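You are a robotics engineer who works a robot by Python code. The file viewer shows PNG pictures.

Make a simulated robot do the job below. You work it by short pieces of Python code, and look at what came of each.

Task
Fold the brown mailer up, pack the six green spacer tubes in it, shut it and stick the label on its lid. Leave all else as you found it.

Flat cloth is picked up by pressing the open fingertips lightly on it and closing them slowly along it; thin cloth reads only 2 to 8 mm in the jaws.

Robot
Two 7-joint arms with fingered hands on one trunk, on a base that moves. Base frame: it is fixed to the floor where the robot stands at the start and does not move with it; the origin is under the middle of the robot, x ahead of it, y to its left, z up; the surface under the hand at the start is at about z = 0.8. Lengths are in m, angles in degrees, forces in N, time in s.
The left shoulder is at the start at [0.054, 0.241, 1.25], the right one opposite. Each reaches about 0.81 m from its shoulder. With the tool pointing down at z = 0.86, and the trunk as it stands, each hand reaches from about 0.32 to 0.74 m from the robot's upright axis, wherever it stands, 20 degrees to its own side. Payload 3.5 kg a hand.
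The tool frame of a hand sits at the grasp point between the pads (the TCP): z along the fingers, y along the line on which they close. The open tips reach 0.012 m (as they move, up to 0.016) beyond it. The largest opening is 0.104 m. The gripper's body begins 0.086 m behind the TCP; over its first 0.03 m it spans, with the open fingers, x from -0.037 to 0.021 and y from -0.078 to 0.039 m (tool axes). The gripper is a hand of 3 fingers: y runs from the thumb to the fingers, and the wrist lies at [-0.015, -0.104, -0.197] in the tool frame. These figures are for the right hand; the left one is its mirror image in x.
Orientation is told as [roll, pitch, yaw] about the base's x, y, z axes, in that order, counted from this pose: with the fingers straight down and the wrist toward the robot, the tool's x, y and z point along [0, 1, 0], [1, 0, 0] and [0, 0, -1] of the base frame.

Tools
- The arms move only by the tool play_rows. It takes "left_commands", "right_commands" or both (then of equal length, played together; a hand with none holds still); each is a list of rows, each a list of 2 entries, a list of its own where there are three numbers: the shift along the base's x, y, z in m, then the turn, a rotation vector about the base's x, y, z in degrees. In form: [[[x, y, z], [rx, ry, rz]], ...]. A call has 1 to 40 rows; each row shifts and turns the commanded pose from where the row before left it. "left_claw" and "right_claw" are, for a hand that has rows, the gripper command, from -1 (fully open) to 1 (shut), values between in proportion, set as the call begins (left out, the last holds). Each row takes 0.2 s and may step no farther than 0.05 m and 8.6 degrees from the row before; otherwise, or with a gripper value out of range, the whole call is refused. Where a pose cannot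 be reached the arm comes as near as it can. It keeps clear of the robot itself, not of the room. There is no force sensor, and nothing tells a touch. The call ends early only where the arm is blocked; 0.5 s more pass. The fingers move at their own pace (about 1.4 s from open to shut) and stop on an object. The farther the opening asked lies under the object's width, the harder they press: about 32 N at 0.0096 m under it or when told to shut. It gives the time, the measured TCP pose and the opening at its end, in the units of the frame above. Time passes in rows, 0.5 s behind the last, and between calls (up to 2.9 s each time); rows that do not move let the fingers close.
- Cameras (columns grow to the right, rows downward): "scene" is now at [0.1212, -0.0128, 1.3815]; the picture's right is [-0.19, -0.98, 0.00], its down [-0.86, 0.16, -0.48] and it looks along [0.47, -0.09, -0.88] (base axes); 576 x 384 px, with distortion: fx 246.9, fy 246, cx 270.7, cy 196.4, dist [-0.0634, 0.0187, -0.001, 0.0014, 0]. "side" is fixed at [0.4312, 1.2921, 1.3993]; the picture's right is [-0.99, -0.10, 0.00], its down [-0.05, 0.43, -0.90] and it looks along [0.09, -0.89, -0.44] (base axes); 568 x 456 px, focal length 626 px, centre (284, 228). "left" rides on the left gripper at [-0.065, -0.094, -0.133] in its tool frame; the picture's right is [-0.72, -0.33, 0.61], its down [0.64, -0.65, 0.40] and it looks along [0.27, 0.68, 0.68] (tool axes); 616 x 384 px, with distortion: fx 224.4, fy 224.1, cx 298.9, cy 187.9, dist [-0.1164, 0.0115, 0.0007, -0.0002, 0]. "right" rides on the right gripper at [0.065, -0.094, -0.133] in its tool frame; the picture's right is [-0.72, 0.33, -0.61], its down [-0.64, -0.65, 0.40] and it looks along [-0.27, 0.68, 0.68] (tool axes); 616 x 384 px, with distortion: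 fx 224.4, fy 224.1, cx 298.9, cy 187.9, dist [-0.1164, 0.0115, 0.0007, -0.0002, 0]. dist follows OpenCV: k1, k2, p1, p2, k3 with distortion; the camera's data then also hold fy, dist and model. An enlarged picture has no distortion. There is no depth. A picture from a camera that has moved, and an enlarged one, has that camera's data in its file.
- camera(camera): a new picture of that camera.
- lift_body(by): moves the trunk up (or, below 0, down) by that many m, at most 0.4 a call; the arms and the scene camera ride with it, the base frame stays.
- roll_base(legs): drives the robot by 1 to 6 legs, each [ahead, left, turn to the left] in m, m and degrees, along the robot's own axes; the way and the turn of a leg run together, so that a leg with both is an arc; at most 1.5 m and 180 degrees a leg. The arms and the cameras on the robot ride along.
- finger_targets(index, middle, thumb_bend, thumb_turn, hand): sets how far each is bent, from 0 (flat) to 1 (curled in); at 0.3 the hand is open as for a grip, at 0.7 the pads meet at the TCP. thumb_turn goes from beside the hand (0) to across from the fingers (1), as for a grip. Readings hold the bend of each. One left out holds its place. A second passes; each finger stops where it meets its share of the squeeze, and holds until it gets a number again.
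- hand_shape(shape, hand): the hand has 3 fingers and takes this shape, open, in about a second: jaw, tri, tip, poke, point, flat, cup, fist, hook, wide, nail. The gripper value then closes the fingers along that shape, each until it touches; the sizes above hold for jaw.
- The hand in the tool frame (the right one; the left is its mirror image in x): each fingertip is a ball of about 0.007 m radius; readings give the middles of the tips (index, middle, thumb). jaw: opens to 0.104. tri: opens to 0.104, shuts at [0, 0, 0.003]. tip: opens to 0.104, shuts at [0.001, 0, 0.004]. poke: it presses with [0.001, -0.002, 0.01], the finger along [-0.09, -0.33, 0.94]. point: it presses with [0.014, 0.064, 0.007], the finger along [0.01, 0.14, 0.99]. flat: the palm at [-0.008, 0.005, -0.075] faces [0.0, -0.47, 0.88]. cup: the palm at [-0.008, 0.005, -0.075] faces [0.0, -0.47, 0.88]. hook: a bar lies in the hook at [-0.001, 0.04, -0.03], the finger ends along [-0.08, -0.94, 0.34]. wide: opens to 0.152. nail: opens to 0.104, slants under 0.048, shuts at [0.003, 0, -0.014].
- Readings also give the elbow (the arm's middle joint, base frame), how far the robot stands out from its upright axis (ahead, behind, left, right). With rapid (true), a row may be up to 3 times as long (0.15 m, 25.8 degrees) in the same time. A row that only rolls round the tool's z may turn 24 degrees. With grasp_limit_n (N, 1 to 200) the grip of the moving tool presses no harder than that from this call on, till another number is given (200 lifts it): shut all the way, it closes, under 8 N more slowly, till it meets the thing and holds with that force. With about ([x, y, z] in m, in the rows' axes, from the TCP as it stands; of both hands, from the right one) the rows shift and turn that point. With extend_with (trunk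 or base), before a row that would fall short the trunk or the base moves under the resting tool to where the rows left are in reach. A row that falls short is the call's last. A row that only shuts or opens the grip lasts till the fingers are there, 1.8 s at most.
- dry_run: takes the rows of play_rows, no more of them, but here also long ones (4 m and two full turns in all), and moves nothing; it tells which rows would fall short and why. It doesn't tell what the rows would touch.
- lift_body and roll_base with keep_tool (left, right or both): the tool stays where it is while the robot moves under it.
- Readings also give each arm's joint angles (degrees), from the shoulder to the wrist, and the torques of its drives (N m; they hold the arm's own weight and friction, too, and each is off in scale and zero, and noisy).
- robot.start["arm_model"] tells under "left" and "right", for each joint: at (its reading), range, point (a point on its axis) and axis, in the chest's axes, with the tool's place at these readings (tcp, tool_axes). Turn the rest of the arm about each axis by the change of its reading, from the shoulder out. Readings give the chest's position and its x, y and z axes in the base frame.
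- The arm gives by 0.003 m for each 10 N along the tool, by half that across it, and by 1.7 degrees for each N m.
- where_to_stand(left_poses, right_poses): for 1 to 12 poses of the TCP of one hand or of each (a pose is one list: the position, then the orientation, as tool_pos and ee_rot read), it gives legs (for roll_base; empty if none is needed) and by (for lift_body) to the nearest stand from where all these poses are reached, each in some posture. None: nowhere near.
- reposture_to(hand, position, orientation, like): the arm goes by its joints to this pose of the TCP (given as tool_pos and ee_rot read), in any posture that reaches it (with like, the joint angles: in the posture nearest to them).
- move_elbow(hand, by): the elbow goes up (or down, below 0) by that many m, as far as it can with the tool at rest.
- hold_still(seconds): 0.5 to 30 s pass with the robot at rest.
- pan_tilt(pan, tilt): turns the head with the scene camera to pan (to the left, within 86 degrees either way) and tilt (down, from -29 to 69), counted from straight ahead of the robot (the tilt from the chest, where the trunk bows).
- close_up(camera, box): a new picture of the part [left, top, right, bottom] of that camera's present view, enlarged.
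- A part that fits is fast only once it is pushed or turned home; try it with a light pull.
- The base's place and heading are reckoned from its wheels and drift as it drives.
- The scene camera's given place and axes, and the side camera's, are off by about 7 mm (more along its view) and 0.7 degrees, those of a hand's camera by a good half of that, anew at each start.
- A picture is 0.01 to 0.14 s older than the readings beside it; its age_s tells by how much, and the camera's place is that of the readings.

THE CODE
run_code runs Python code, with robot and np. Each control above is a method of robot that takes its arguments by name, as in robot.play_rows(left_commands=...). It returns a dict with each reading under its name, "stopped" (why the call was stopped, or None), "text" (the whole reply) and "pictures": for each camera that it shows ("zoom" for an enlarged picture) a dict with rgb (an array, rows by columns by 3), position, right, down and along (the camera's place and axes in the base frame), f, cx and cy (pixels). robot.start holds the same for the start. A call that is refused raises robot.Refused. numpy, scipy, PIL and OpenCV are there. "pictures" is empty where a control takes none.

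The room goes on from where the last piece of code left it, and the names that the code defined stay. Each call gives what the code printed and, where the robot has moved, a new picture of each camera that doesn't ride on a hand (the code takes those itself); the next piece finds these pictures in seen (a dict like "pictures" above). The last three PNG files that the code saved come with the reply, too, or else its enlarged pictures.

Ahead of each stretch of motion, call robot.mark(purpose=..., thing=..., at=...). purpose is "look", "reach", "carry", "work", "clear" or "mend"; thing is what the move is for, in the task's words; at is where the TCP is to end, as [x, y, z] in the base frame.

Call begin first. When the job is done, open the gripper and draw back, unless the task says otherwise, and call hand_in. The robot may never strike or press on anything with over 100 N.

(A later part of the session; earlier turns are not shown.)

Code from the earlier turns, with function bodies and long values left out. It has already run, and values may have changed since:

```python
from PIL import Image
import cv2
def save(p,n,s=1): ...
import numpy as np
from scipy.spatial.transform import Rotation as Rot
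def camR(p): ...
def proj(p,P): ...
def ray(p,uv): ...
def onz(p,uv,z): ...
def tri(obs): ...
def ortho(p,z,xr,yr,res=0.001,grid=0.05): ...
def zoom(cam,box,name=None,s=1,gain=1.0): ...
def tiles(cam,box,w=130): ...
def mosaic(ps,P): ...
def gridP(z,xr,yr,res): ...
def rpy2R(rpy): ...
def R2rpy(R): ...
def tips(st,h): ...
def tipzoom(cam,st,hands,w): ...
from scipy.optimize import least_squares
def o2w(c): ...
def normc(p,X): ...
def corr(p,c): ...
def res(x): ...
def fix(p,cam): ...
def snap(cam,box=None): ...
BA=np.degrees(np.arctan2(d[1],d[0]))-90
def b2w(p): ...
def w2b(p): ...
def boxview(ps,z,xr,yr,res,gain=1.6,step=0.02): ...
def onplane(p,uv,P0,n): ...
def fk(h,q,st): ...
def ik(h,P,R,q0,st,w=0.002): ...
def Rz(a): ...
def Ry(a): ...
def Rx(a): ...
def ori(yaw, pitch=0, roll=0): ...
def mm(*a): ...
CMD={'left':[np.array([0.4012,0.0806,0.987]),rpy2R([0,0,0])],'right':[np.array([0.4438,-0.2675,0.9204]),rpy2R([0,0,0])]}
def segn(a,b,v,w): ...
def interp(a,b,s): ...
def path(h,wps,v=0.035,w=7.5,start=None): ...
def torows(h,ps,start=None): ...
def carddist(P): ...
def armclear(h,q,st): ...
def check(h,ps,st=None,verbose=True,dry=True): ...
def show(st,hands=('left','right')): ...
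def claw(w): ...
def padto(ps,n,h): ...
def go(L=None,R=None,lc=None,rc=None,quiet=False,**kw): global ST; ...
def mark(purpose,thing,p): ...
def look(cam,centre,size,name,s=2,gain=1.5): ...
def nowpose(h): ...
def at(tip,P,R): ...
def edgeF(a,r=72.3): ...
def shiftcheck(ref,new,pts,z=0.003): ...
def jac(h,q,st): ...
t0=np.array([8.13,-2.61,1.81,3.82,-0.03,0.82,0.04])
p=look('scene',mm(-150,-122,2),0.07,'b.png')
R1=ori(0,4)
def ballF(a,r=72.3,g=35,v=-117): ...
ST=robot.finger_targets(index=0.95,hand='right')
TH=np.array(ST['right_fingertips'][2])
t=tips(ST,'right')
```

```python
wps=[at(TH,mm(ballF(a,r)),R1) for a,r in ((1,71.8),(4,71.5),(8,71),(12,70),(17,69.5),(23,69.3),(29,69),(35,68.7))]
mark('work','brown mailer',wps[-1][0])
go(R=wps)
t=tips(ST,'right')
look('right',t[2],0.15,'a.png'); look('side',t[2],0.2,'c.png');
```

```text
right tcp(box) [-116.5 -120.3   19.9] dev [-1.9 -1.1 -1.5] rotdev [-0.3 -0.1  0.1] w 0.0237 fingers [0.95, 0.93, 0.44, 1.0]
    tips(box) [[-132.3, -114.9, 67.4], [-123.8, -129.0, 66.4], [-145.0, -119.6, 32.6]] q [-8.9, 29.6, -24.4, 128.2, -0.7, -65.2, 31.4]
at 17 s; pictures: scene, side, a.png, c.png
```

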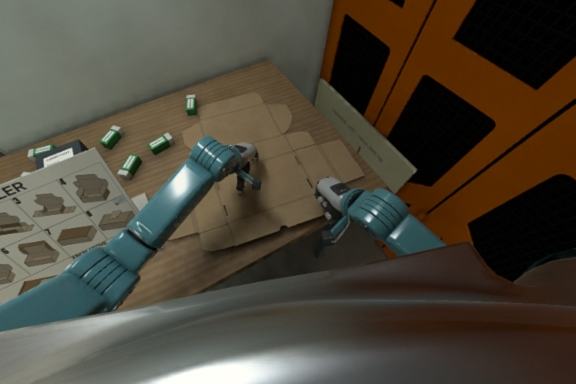

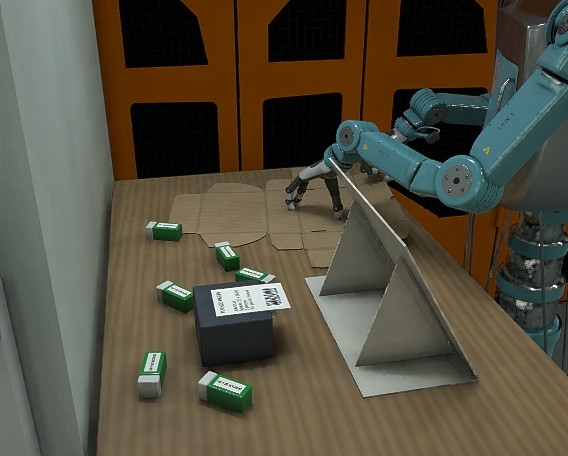

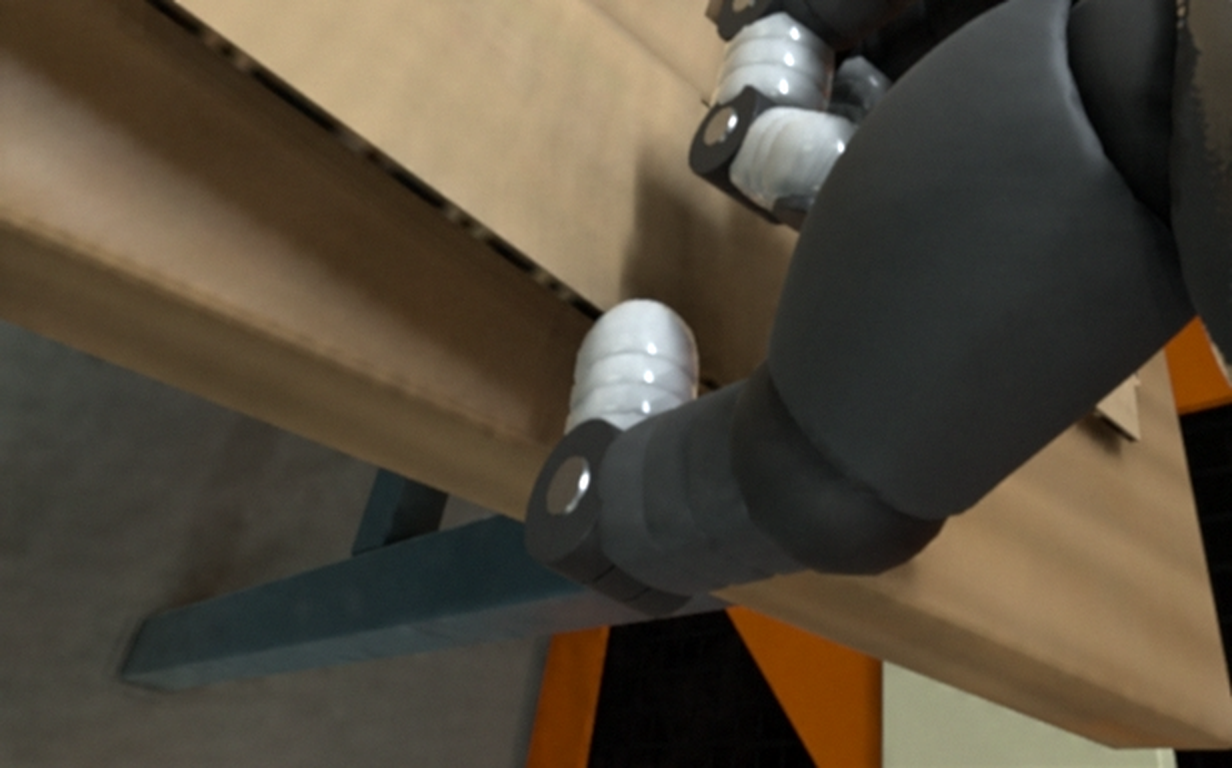

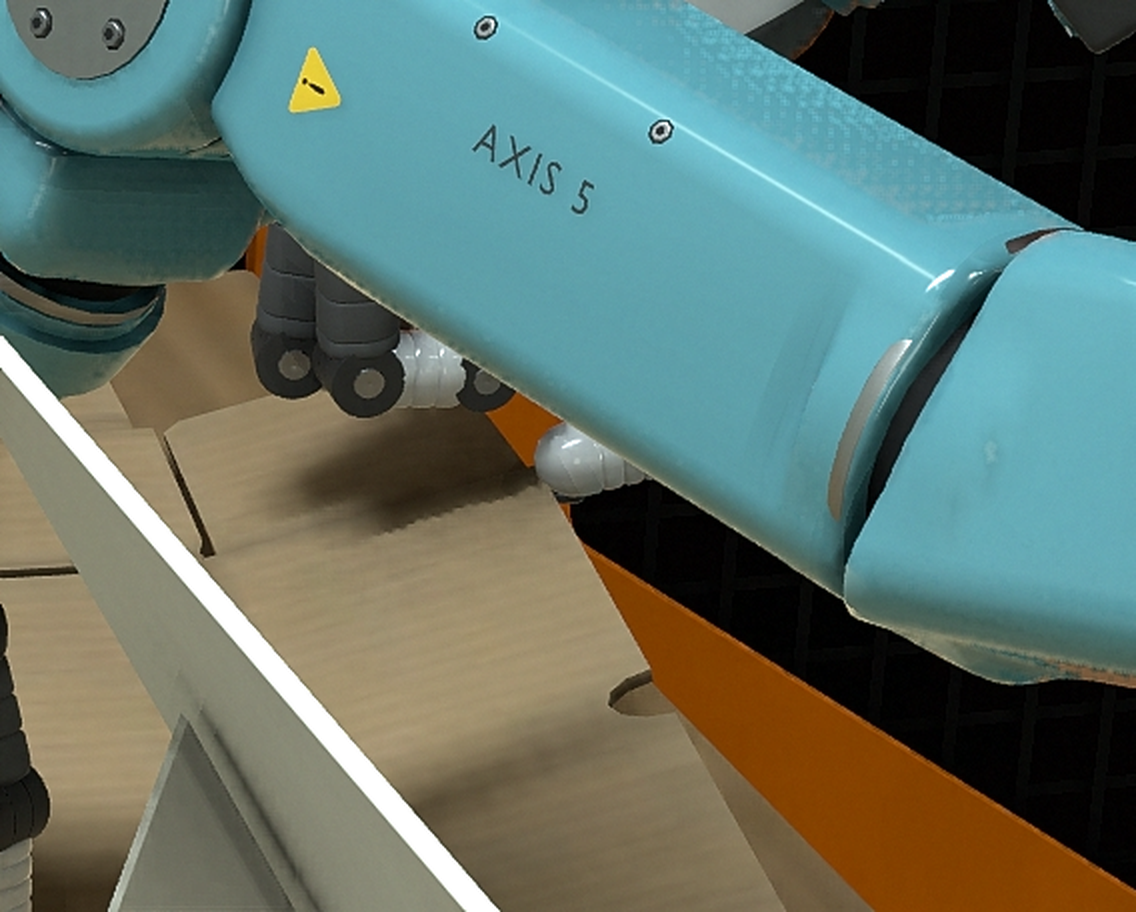

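```python
def mir(P): return [(u,-v) for u,v in P]
PAN={'base':(None,None,None,[(-79,125.5),(79,125.5),(79,-125.5),(-79,-125.5)]),
'F':('base',(-79,0),(0,1),[(-79,122.3),(-79,-122.3),(-151.3,-122.3),(-151.3,-10.5),(-144,-7),(-141,0),(-144,7),(-151.3,10.5),(-151.3,122.3)]),
'B':('base',(79,0),(0,-1),[(79,122.3),(151.5,122.3),(151.5,-122.3),(79,-122.3)]),
'lid':('B',(151.5,0),(0,-1),[(151.5,114.3),(305.4,114.3),(305.4,-114.3),(151.5,-114.3)]),
'tuck':('lid',(305.4,0),(0,-1),[(305.4,109.5),(353,109.5),(362,107),(369.5,99),(372,90),(372,-90),(369.5,-99),(362,-107),(353,-109.5),(305.4,-109.5)])}
ear=[(82,122.3),(149.3,122.3),(146,172.4),(133.4,196.4),(86,196.4),(82,192.5)]
for s,sg in (('L',1),('R',-1)):
    f=lambda P:[(u,v*sg) for u,v in P]
    PAN['eB'+s]=('B',(0,122.3*sg),(sg,0),f(ear)); PAN['eF'+s]=('F',(0,122.3*sg),(sg,0),f([(-u,v) for u,v in ear]))
    PAN['o'+s]=('base',(0,125.5*sg),(sg,0),f([(-80.5,125.5),(80.5,125.5),(80.5,198.3),(-80.5,198.3)]))
    PAN['s'+s]=('o'+s,(0,198.3*sg),(sg,0),f([(-76,198.3),(76,198.3),(76,204.7),(-76,204.7)]))
    PAN['i'+s]=('s'+s,(0,204.7*sg),(sg,0),f([(-76,204.7),(76,204.7),(72.6,275.3),(57,275.3),(55,278.4),(28,278.4),(26.5,275.3),(-26.5,275.3),(-28,278.4),(-55,278.4),(-57,275.3),(-72.6,275.3)]))
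    PAN['d'+s]=('lid',(0,114.3*sg),(sg,0),f([(154.5,114.3),(299,114.3),(276.5,178),(219.7,178),(197,166),(178,153),(165,140),(157,127)]))
HZ=1.5
def ptf(A,n):
    if n=='base':
        R=Rz(A.get('yaw',0))@Ry(A.get('ry',0))@Rx(A.get('rx',0)); return R,np.array([A.get('u',0),A.get('v',0),A.get('z',0)],float)
    par,p,ax,_=PAN[n]; R,t=ptf(A,par); Ri=Rot.from_rotvec(np.r_[ax,0]*np.radians(A.get(n,0))).as_matrix(); p=np.r_[p,HZ]
    return R@Ri,R@(p-Ri@p)+t
def ppt(A,n,u,v,z=3):
    R,t=ptf(A,n); return R@np.array([u,v,z],float)+t
SLOTS=[[(su*25.5,sv*116.5),(su*58,sv*116.5),(su*58,sv*121),(su*25.5,sv*121)] for su in(1,-1) for sv in (1,-1)]
def overlay(p,A,name=None,s=2,gain=1.5,z=3,hands=True):
    im=cv2.resize(np.clip(p['rgb']*gain,0,255).astype(np.uint8),None,fx=s,fy=s,interpolation=cv2.INTER_CUBIC)
    polys=[(n,PAN[n][3]) for n in PAN]+[('base',q) for q in SLOTS]
    if A is not None:
      for n,poly in polys:
        R,t=ptf(A,n); P=np.array([R@np.r_[q,z]+t for q in poly+poly[:1]])
        for a,b in zip(P[:-1],P[1:]):
            k=max(2,int(np.linalg.norm(b-a)/4)); uv=(proj(p,b2w(np.linspace(a,b,k)/1000))+0.5)*s-0.5
            for q in uv:
                if 0<=q[0]<im.shape[1] and 0<=q[1]<im.shape[0]: cv2.circle(im,(int(round(q[0])),int(round(q[1]))),1,(0,255,255),-1)
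    if name: Image.fromarray(im).save(name)
    return im
def fitA(A,keys,obs,s=2):
    def f(x):
        B=dict(A); B.update(zip(keys,x)); out=[]
        for p,n,q,uv in obs:
            X=b2w(ppt(B,n,*q)/1000); o,d=ray(p,(np.array(uv,float)+.5)/s-.5); out+=list(np.cross(X-o,d)*1000)
        return np.array(out)
    r=least_squares(f,[A.get(k,0) for k in keys]); B=dict(A); B.update(zip(keys,[round(float(v),1) for v in r.x]))
    print({k:B[k] for k in keys},'res',np.linalg.norm(r.fun.reshape(-1,3),axis=1).round(1)); return B
A={'F':22,'yaw':2,'u':1}
p1=look('scene',mm(40,-20,0),0.62,None); overlay(p1,None,'a.png')
p2=look('side',mm(80,0,0),0.55,None); overlay(p2,None,'b.png')
print(ST['right_joint torques'],ST['left_joint torques'])
```

```text
[5.58, 1.33, 2.02, 7.84, -0.12, 1.62, 0.11] [4.02, -1.88, -0.02, 1.16, 0.57, -0.37, -0.05]
at 21 s; pictures: a.png, b.png
```

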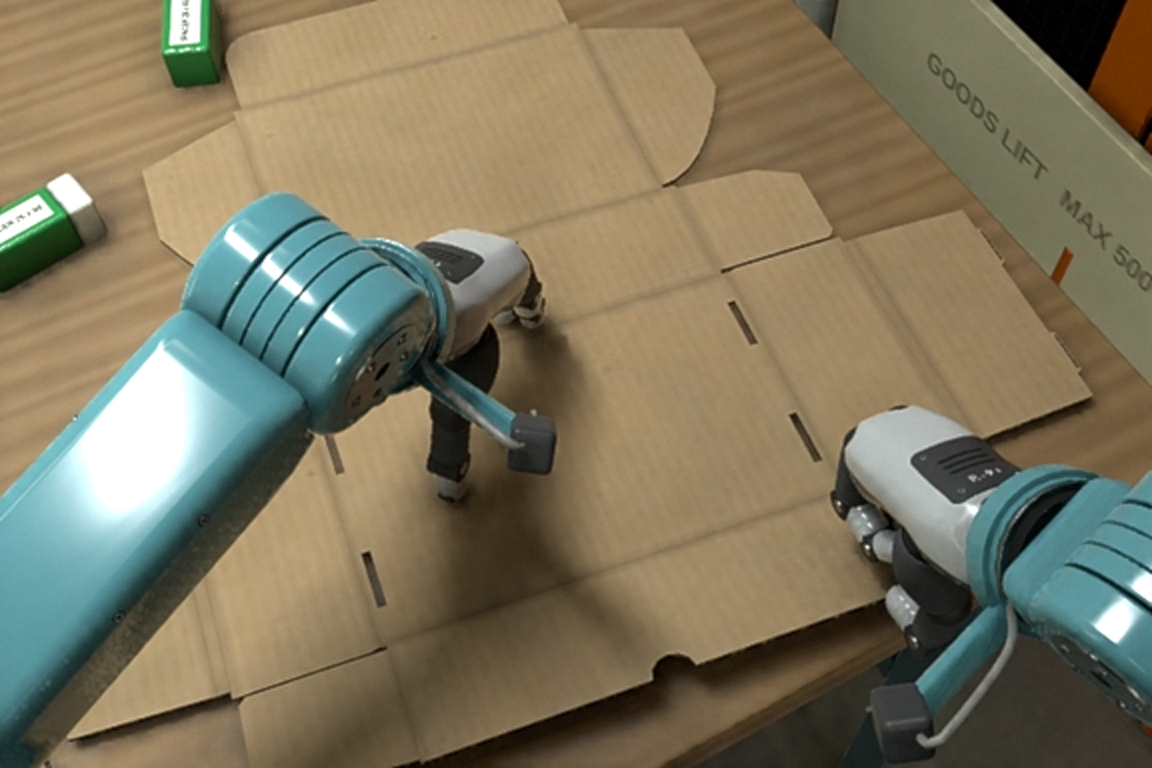

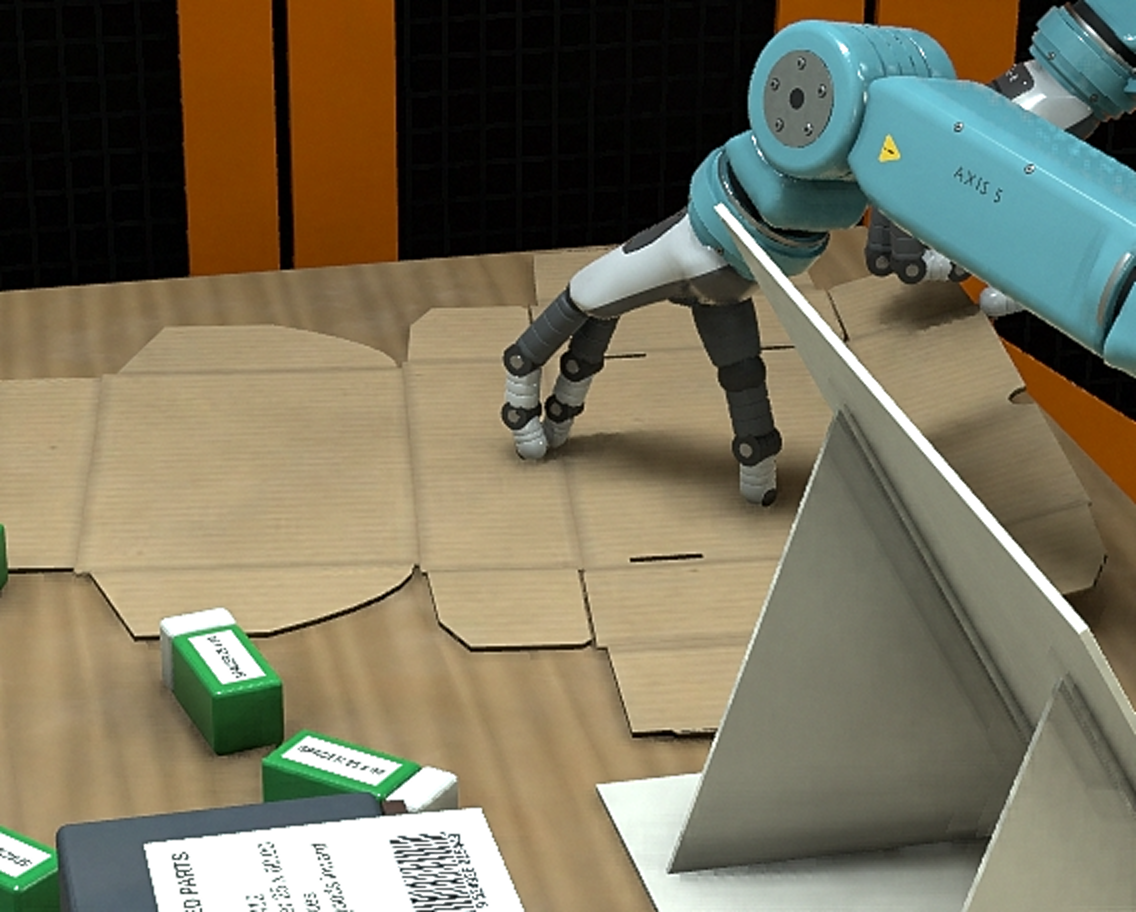

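```python
obs=[(p1,'base',(41.7,-118.8),(742,323)),(p1,'base',(-41.7,-118.8),(805,437)),(p1,'base',(-41.7,118.8),(374,579)),(p2,'base',(41.7,118.8),(667,558)),
(p1,'F',(-151.3,10.5),(652,680)),(p1,'F',(-151.3,-10.5),(695,664)),(p1,'F',(-151.3,122.3),(421,760)),(p2,'F',(-151.3,122.3),(1090,503)),(p2,'F',(-151.3,-10.5),(1025,388)),
(p1,'iR',(72.6,-275.3),(963,210)),(p1,'iR',(-72.6,-275.3),(1092,398)),(p1,'lid',(305.4,114.3),(235,113)),(p2,'iR',(72.6,-275.3),(533,254)),(p2,'iL',(72.6,275.3),(632,733))]
A=fitA(A,['u','v','yaw','F'],obs)
A2=fitA(A,['u','v','yaw','F','rx','ry','z','B','oR','oL'],obs)
J=jac('right',ST['right_joint angles'],ST); t0=np.array([2.37,0.61,0.71,5.74,-0.17,0.5,-0.17])
F,*_=np.linalg.lstsq(J[:3].T,-(np.array(ST['right_joint torques'])-t0),rcond=None); print(Rz(BA).T@F)
```

```text
{'u': 6.1, 'v': -2.7, 'yaw': 2.0, 'F': 19.4} res [0.5 2.3 2.2 1.2 1.3 0.5 1.  1.9 1.8 0.3 1.7 1.  0.9 0.4]
{'u': 6.0, 'v': -2.1, 'yaw': 1.9, 'F': 15.4, 'rx': -0.0, 'ry': 1.4, 'z': 2.8, 'B': 0.9, 'oR': -0.2, 'oL': -0.1} res [0.5 0.7 0.3 0.7 0.5 0.3 0.7 0.5 0.3 0.2 0.5 0.2 1.  0.1]
[-2.5357  0.9664 -5.656 ]
at 21 s; pictures: none, as the robot has not moved
```

```python
def notchF(a,hu=-68.8,hz=2.5,pre=2.0,v=-116,off=(-6.3,5.3)):
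    c,s=np.cos(np.radians(a)),np.sin(np.radians(a)); r=72.3-pre
    return np.array([hu-r*c-1.5*s+off[0],v,hz+r*s-1.5*c+off[1]])
print(notchF(24))
wps=[at(TH,mm(notchF(a)),R1) for a in (25,28,31,35,40,45,50)]
mark('work','brown mailer',wps[-1][0])
Lp=(CMD['left'][0]+[0,0,-0.005],ori(-35,2))
go(L=[interp(CMD['left'],Lp,.5),Lp]+[Lp]*5,R=wps)
t=tips(ST,'right')
p1=look('scene',mm(40,-20,0),0.62,None); p2=look('side',mm(80,0,0),0.55,None); 
A['F']=48
overlay(p1,A,'a.png'); overlay(p2,A,'b.png'); look('right',t[2],0.15,'c.png')
print(ST['right_joint torques'],ST['left_joint torques'])
```

```text
[-139.9324 -116.       35.0233]
left tcp(box) [45.5 32.3 12.2] dev [ 2.8  0.1 10.7] rotdev [ 0.1  0.3 -0.2] w 0.0938 jaw [0.3, 0.3, 0.38, 0.97]
    tips(box) [[89.3, -6.6, 10.6], [101.2, 6.4, 9.7], [-2.4, 63.0, 9.9]] q [33.8, 6.0, -50.1, 83.9, 10.3, -62.2, 24.3]
right tcp(box) [ -93.3 -119.9   46.6] dev [ 0.8 -1.7 -0.8] rotdev [-0.2 -0.2  0.1] w 0.0238 fingers [0.95, 0.93, 0.44, 1.0]
    tips(box) [[-109.1, -114.6, 94.1], [-100.6, -128.7, 93.1], [-121.7, -119.3, 58.5]] q [-3.2, 28.6, -24.1, 129.3, 2.8, -71.3, 29.8]
[6.24, 1.63, 2.59, 6.97, -0.57, 1.16, 0.0] [2.51, -1.34, -0.49, 0.09, 0.57, -0.66, -0.08]
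at 28 s; pictures: scene, side, a.png, b.png, c.png
```

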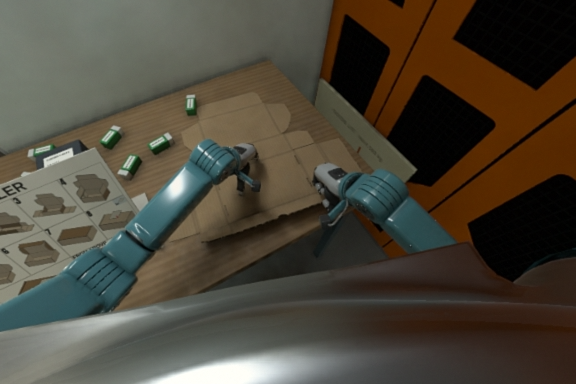

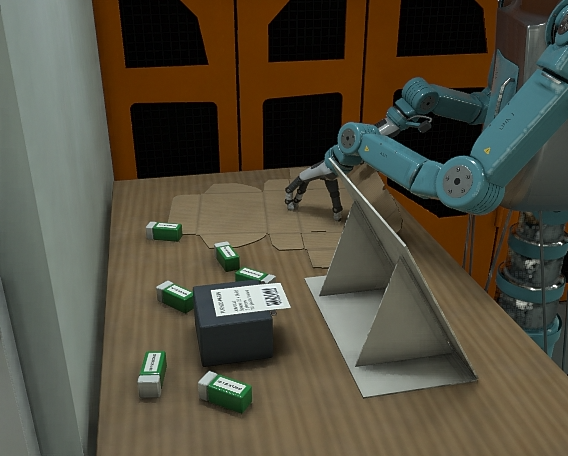

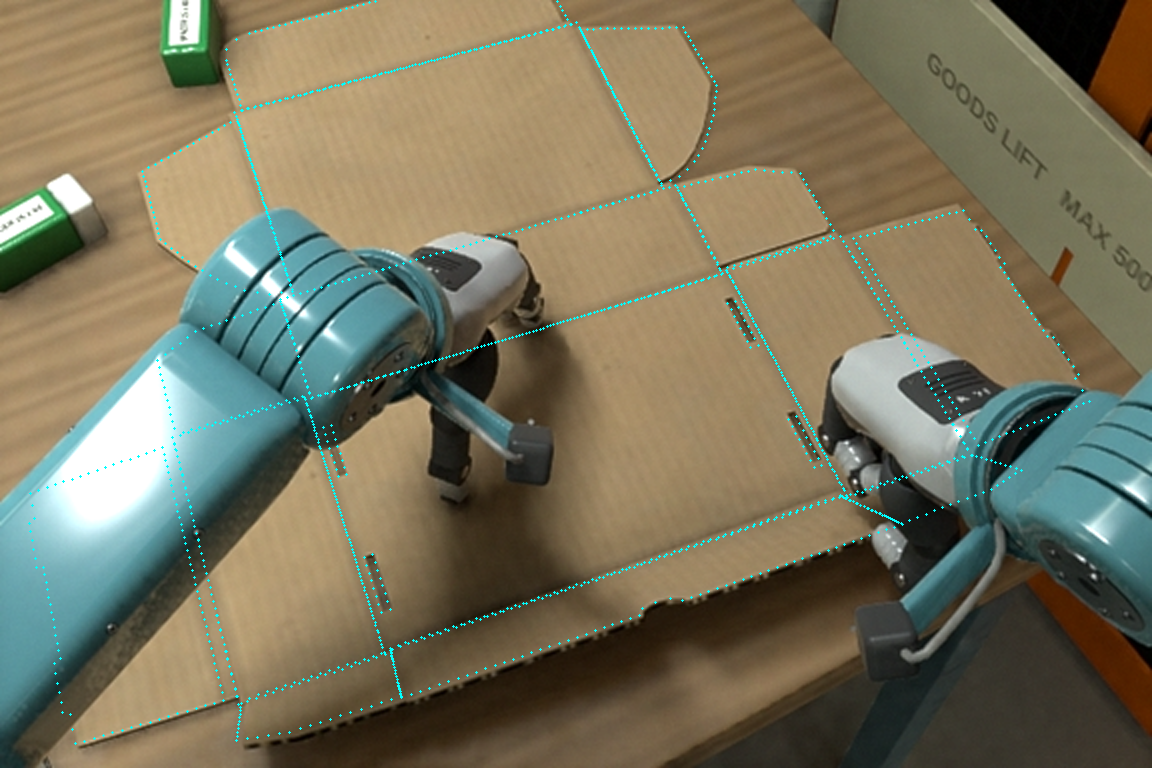

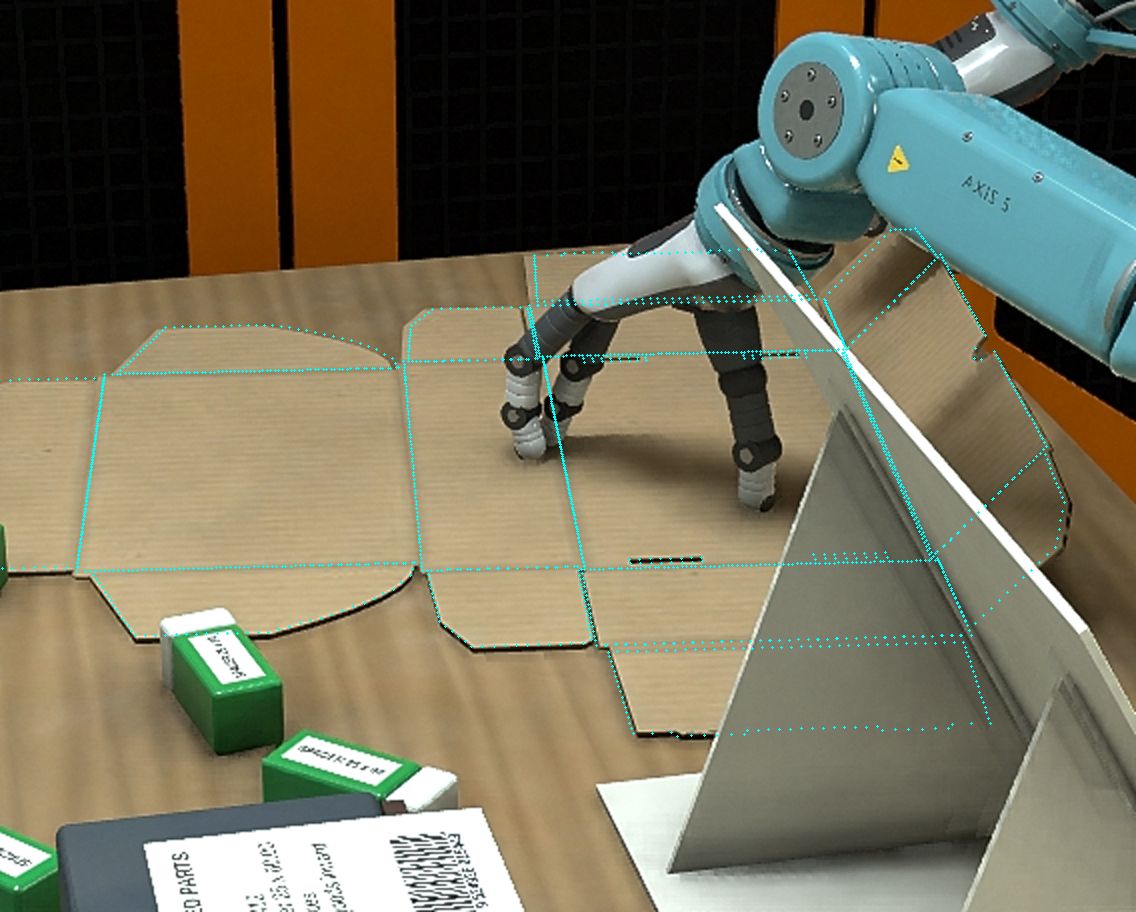

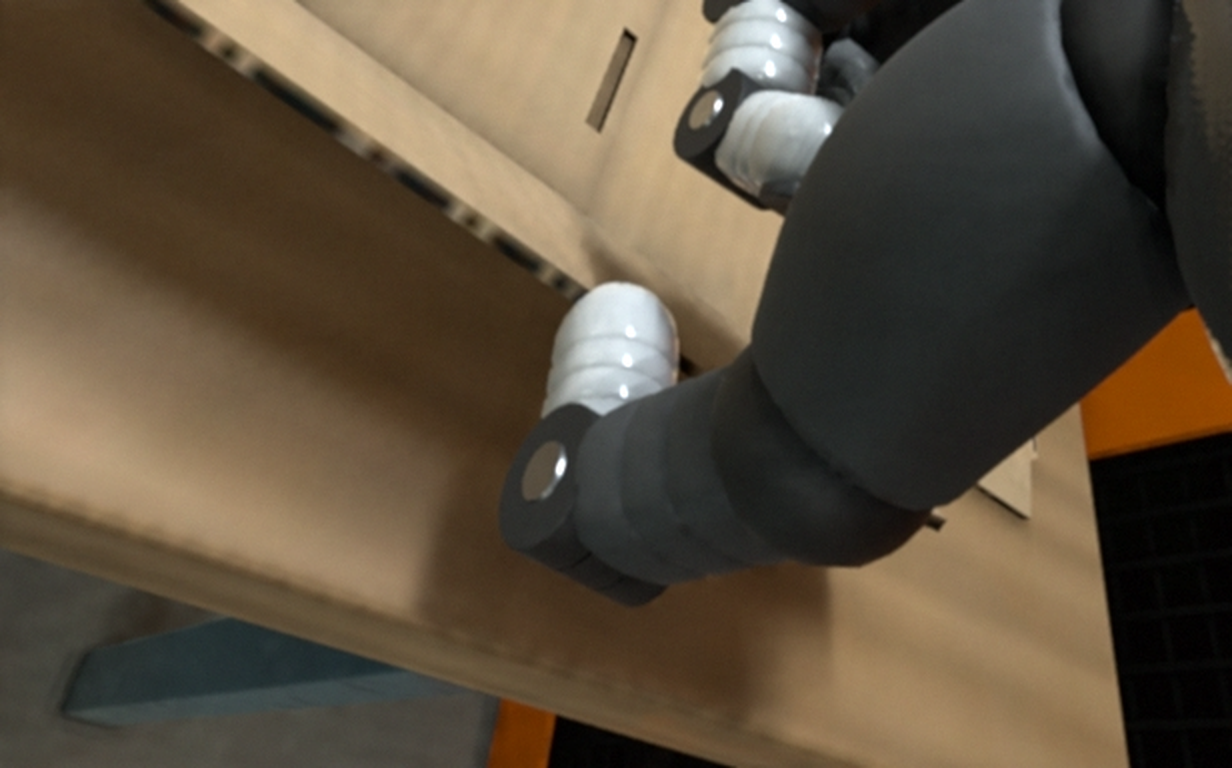

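```python
def wallF(a,r,n,v,hu=None):
    c,s=np.cos(np.radians(a)),np.sin(np.radians(a)); hu=-73-v*0.042 if hu is None else hu
    return np.array([hu-r*c+n*s,v,1.5+r*s+n*c])
pts=[notchF(57,hu=-68,hz=1.5,v=-113),notchF(64,hu=-68.2,hz=1.5,v=-109),notchF(71,hu=-68.4,hz=1.5,v=-105,pre=2.5),wallF(79,73,-8,-101),wallF(87,70,-9,-97),wallF(95,67,-9.7,-93),wallF(103,65,-10.2,-89),wallF(110,64,-10.6,-86),wallF(116,63,-11,-84)]
print(np.array(pts).round(1))
wps=[at(TH,mm(p),R1) for p in pts]
mark('work','brown mailer',wps[-1][0])
go(R=wps)
A['F']=115; A['yaw']=2.4
p1=look('scene',mm(40,-20,0),0.62,None); overlay(p1,A,'a.png'); print(ST['right_joint torques'])
p3=look('right',tips(ST,'right')[2],0.3,None); overlay(p3,A,'b.png')
p2=look('side',mm(0,0,0),0.4,None); overlay(p2,A,'c.png');
```

```text
[[-113.8 -113.    64.9]
 [-106.7 -109.    69.3]
 [ -98.8 -105.    72.3]
 [ -90.5 -101.    71.6]
 [ -81.6  -97.    70.9]
 [ -72.9  -93.    69.1]
 [ -64.6  -89.    67.1]
 [ -57.5  -86.    65.3]
 [ -51.7  -84.    62.9]]
right tcp(box) [-24.6 -88.9  50.7] dev [-0.2 -2.7  1.1] rotdev [-0.2 -0.   0. ] w 0.0224 fingers [0.95, 0.93, 0.45, 1.0]
    tips(box) [[-40.2, -83.6, 98.2], [-31.7, -97.7, 97.2], [-52.0, -88.0, 63.5]] q [10.8, 19.3, -28.8, 117.1, 1.7, -74.8, 27.6]
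[6.82, 0.98, 1.99, 5.93, -0.28, 1.06, 0.02]
at 35 s; pictures: scene, side, a.png, b.png, c.png
```

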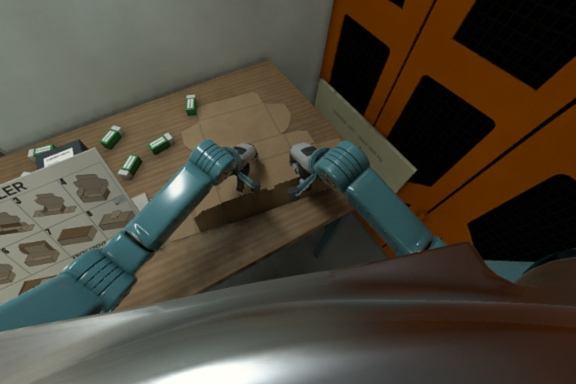

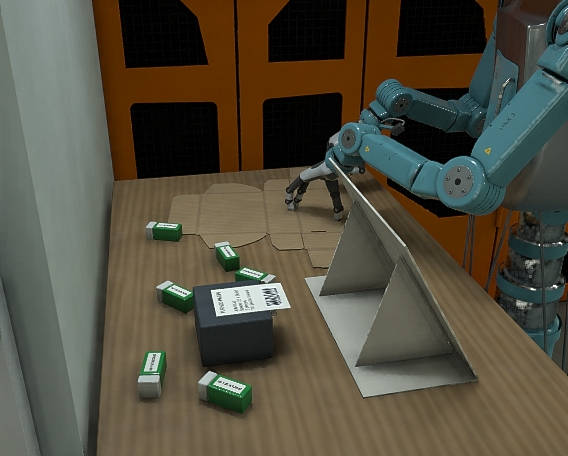

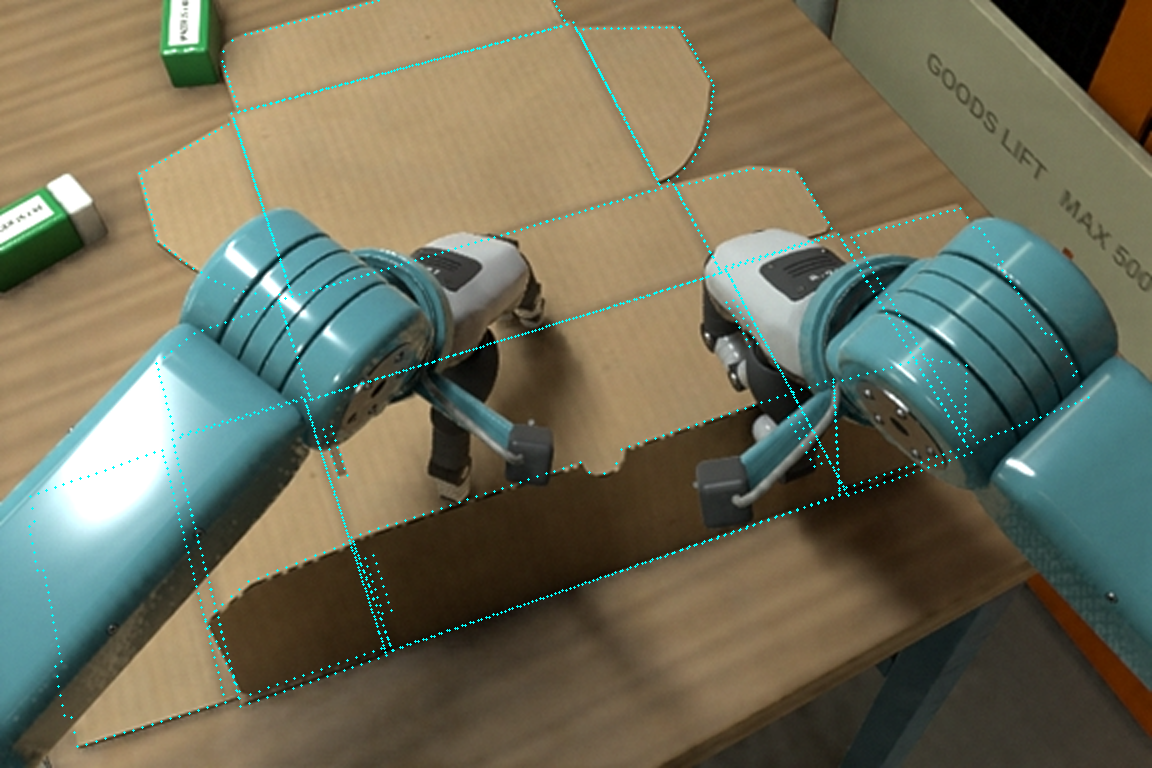

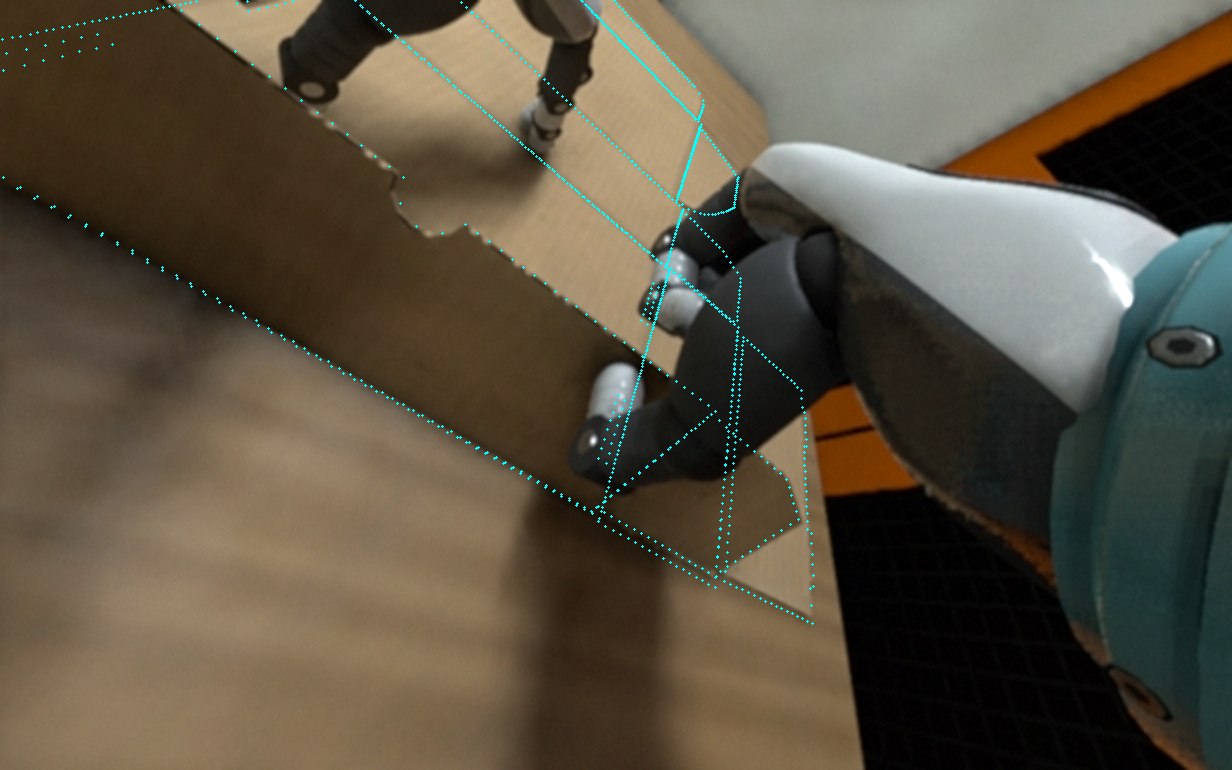

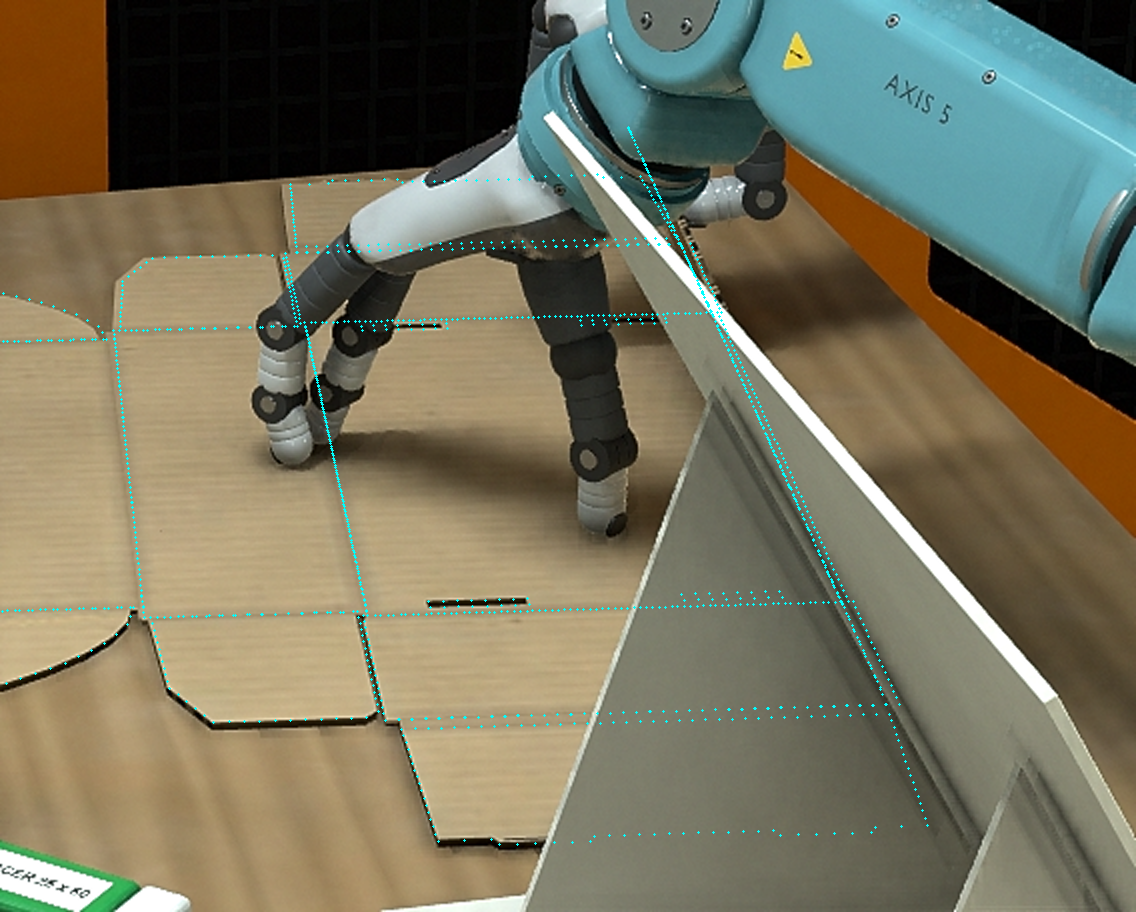

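```python
wps=[at(TH,mm(wallF(a,63,-11,-84)),R1) for a in (105,92,80,68)]
mark('clear','brown mailer',wps[-1][0])
go(R=wps)
A['F']=85
p1=look('scene',mm(-40,-20,0),0.5,None); overlay(p1,A,'a.png'); print(ST['right_joint torques'])
p3=look('right',tips(ST,'right')[2],0.3,None); overlay(p3,A,'b.png');
```

```text
right tcp(box) [-76.  -86.7  43.3] dev [-0.1 -0.5  0.8] rotdev [-0.2 -0.2 -0.1] w 0.0218 fingers [0.95, 0.93, 0.46, 1.0]
    tips(box) [[-91.8, -81.3, 90.8], [-83.4, -95.4, 89.8], [-103.0, -85.3, 56.7]] q [1.1, 22.4, -28.8, 125.4, -2.1, -73.4, 29.9]
[5.07, 1.79, 1.67, 5.56, -0.21, 0.42, -0.12]
at 40 s; pictures: scene, side, a.png, b.png
```

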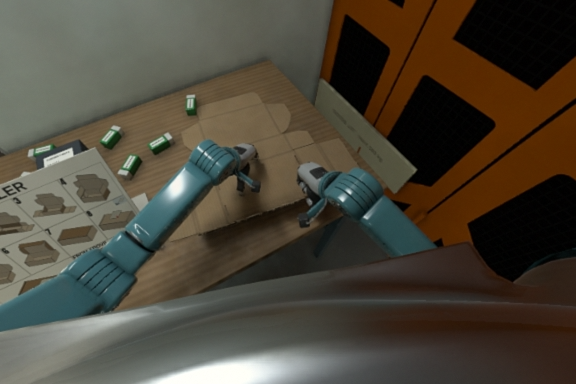

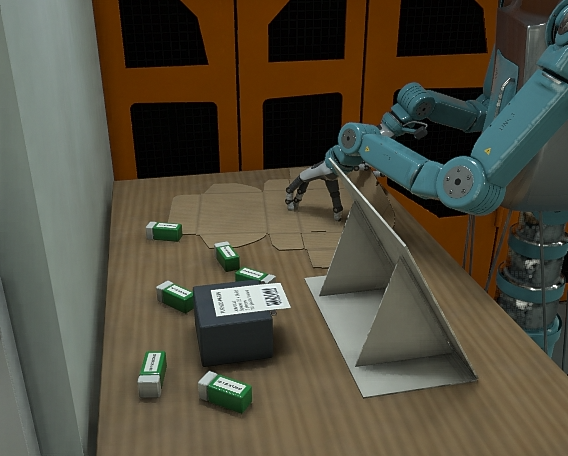

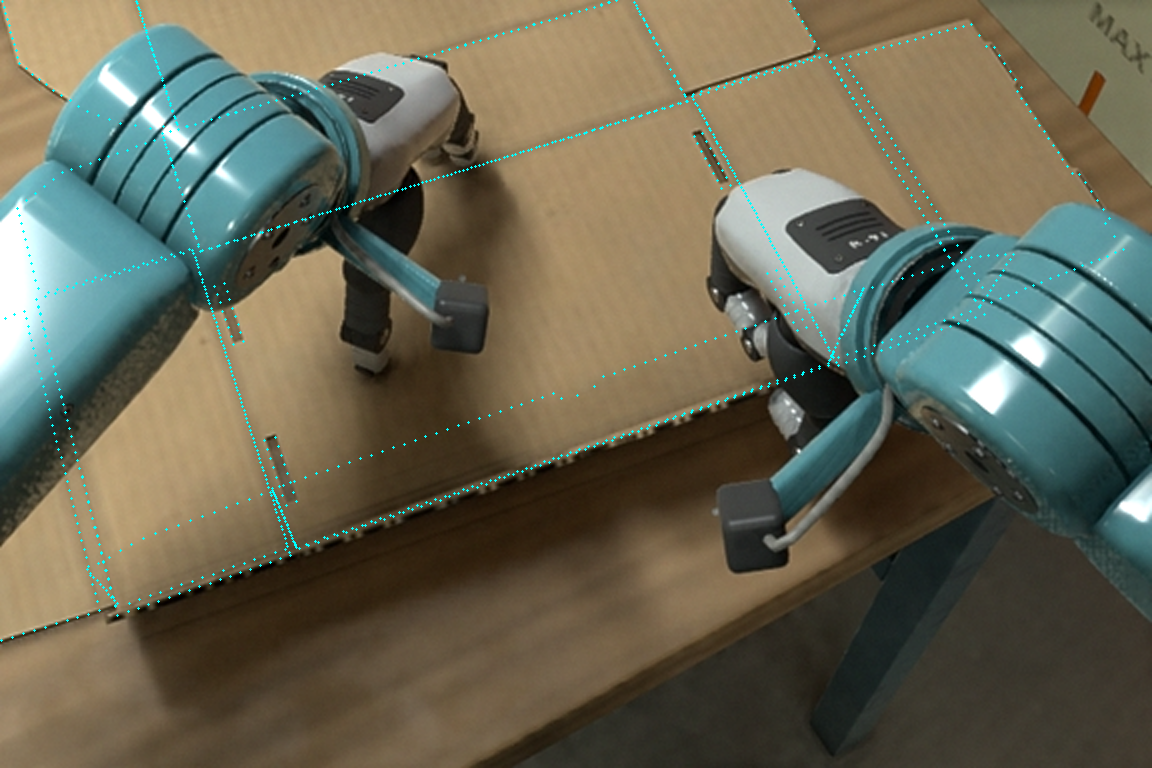

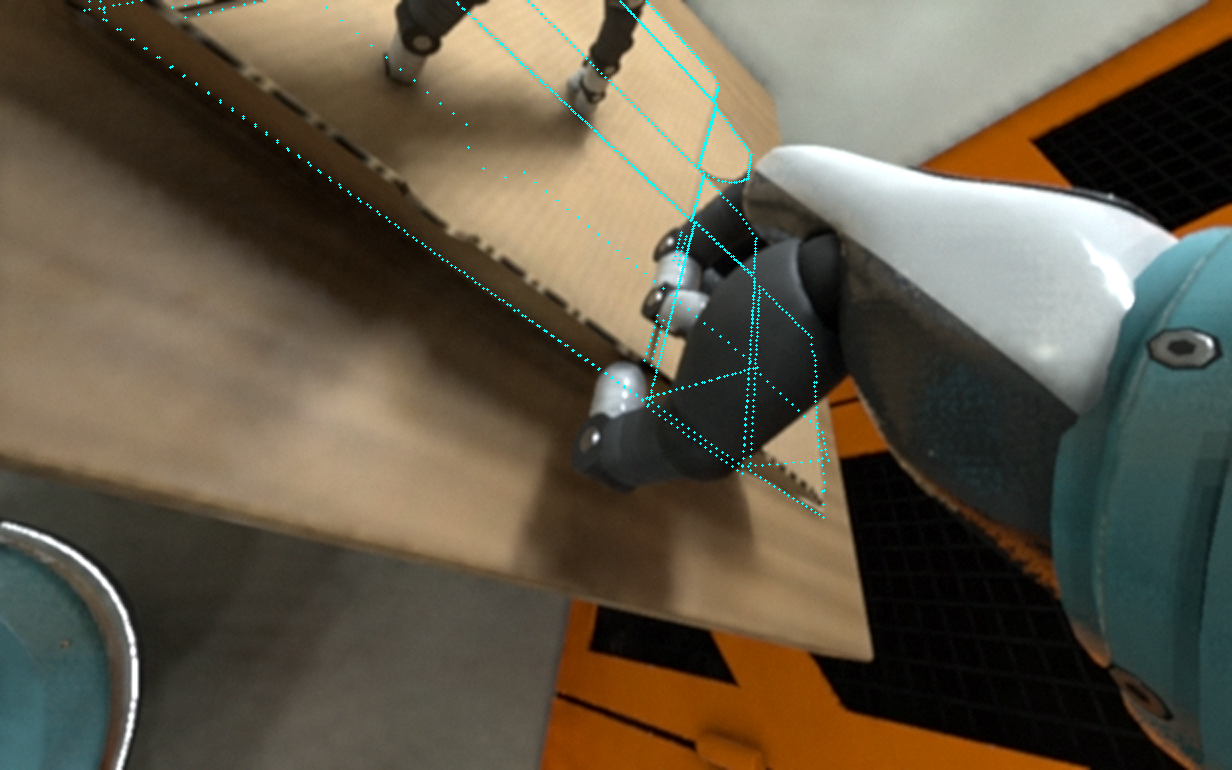

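```python
ims=[]
p2=look('side',mm(-100,-40,50),0.15,None)
for a in (65,68,71):
    A['F']=a; ims.append(overlay(p3,A,z=1.5)[150:450,350:750])
Image.fromarray(np.hstack(ims)).save('a.png')
A['F']=68; overlay(p2,A,'b.png')
look('right',tips(ST,'right')[2],0.05,'c.png',gain=2.2);
```

```text
at 45 s; pictures: a.png, b.png, c.png
```

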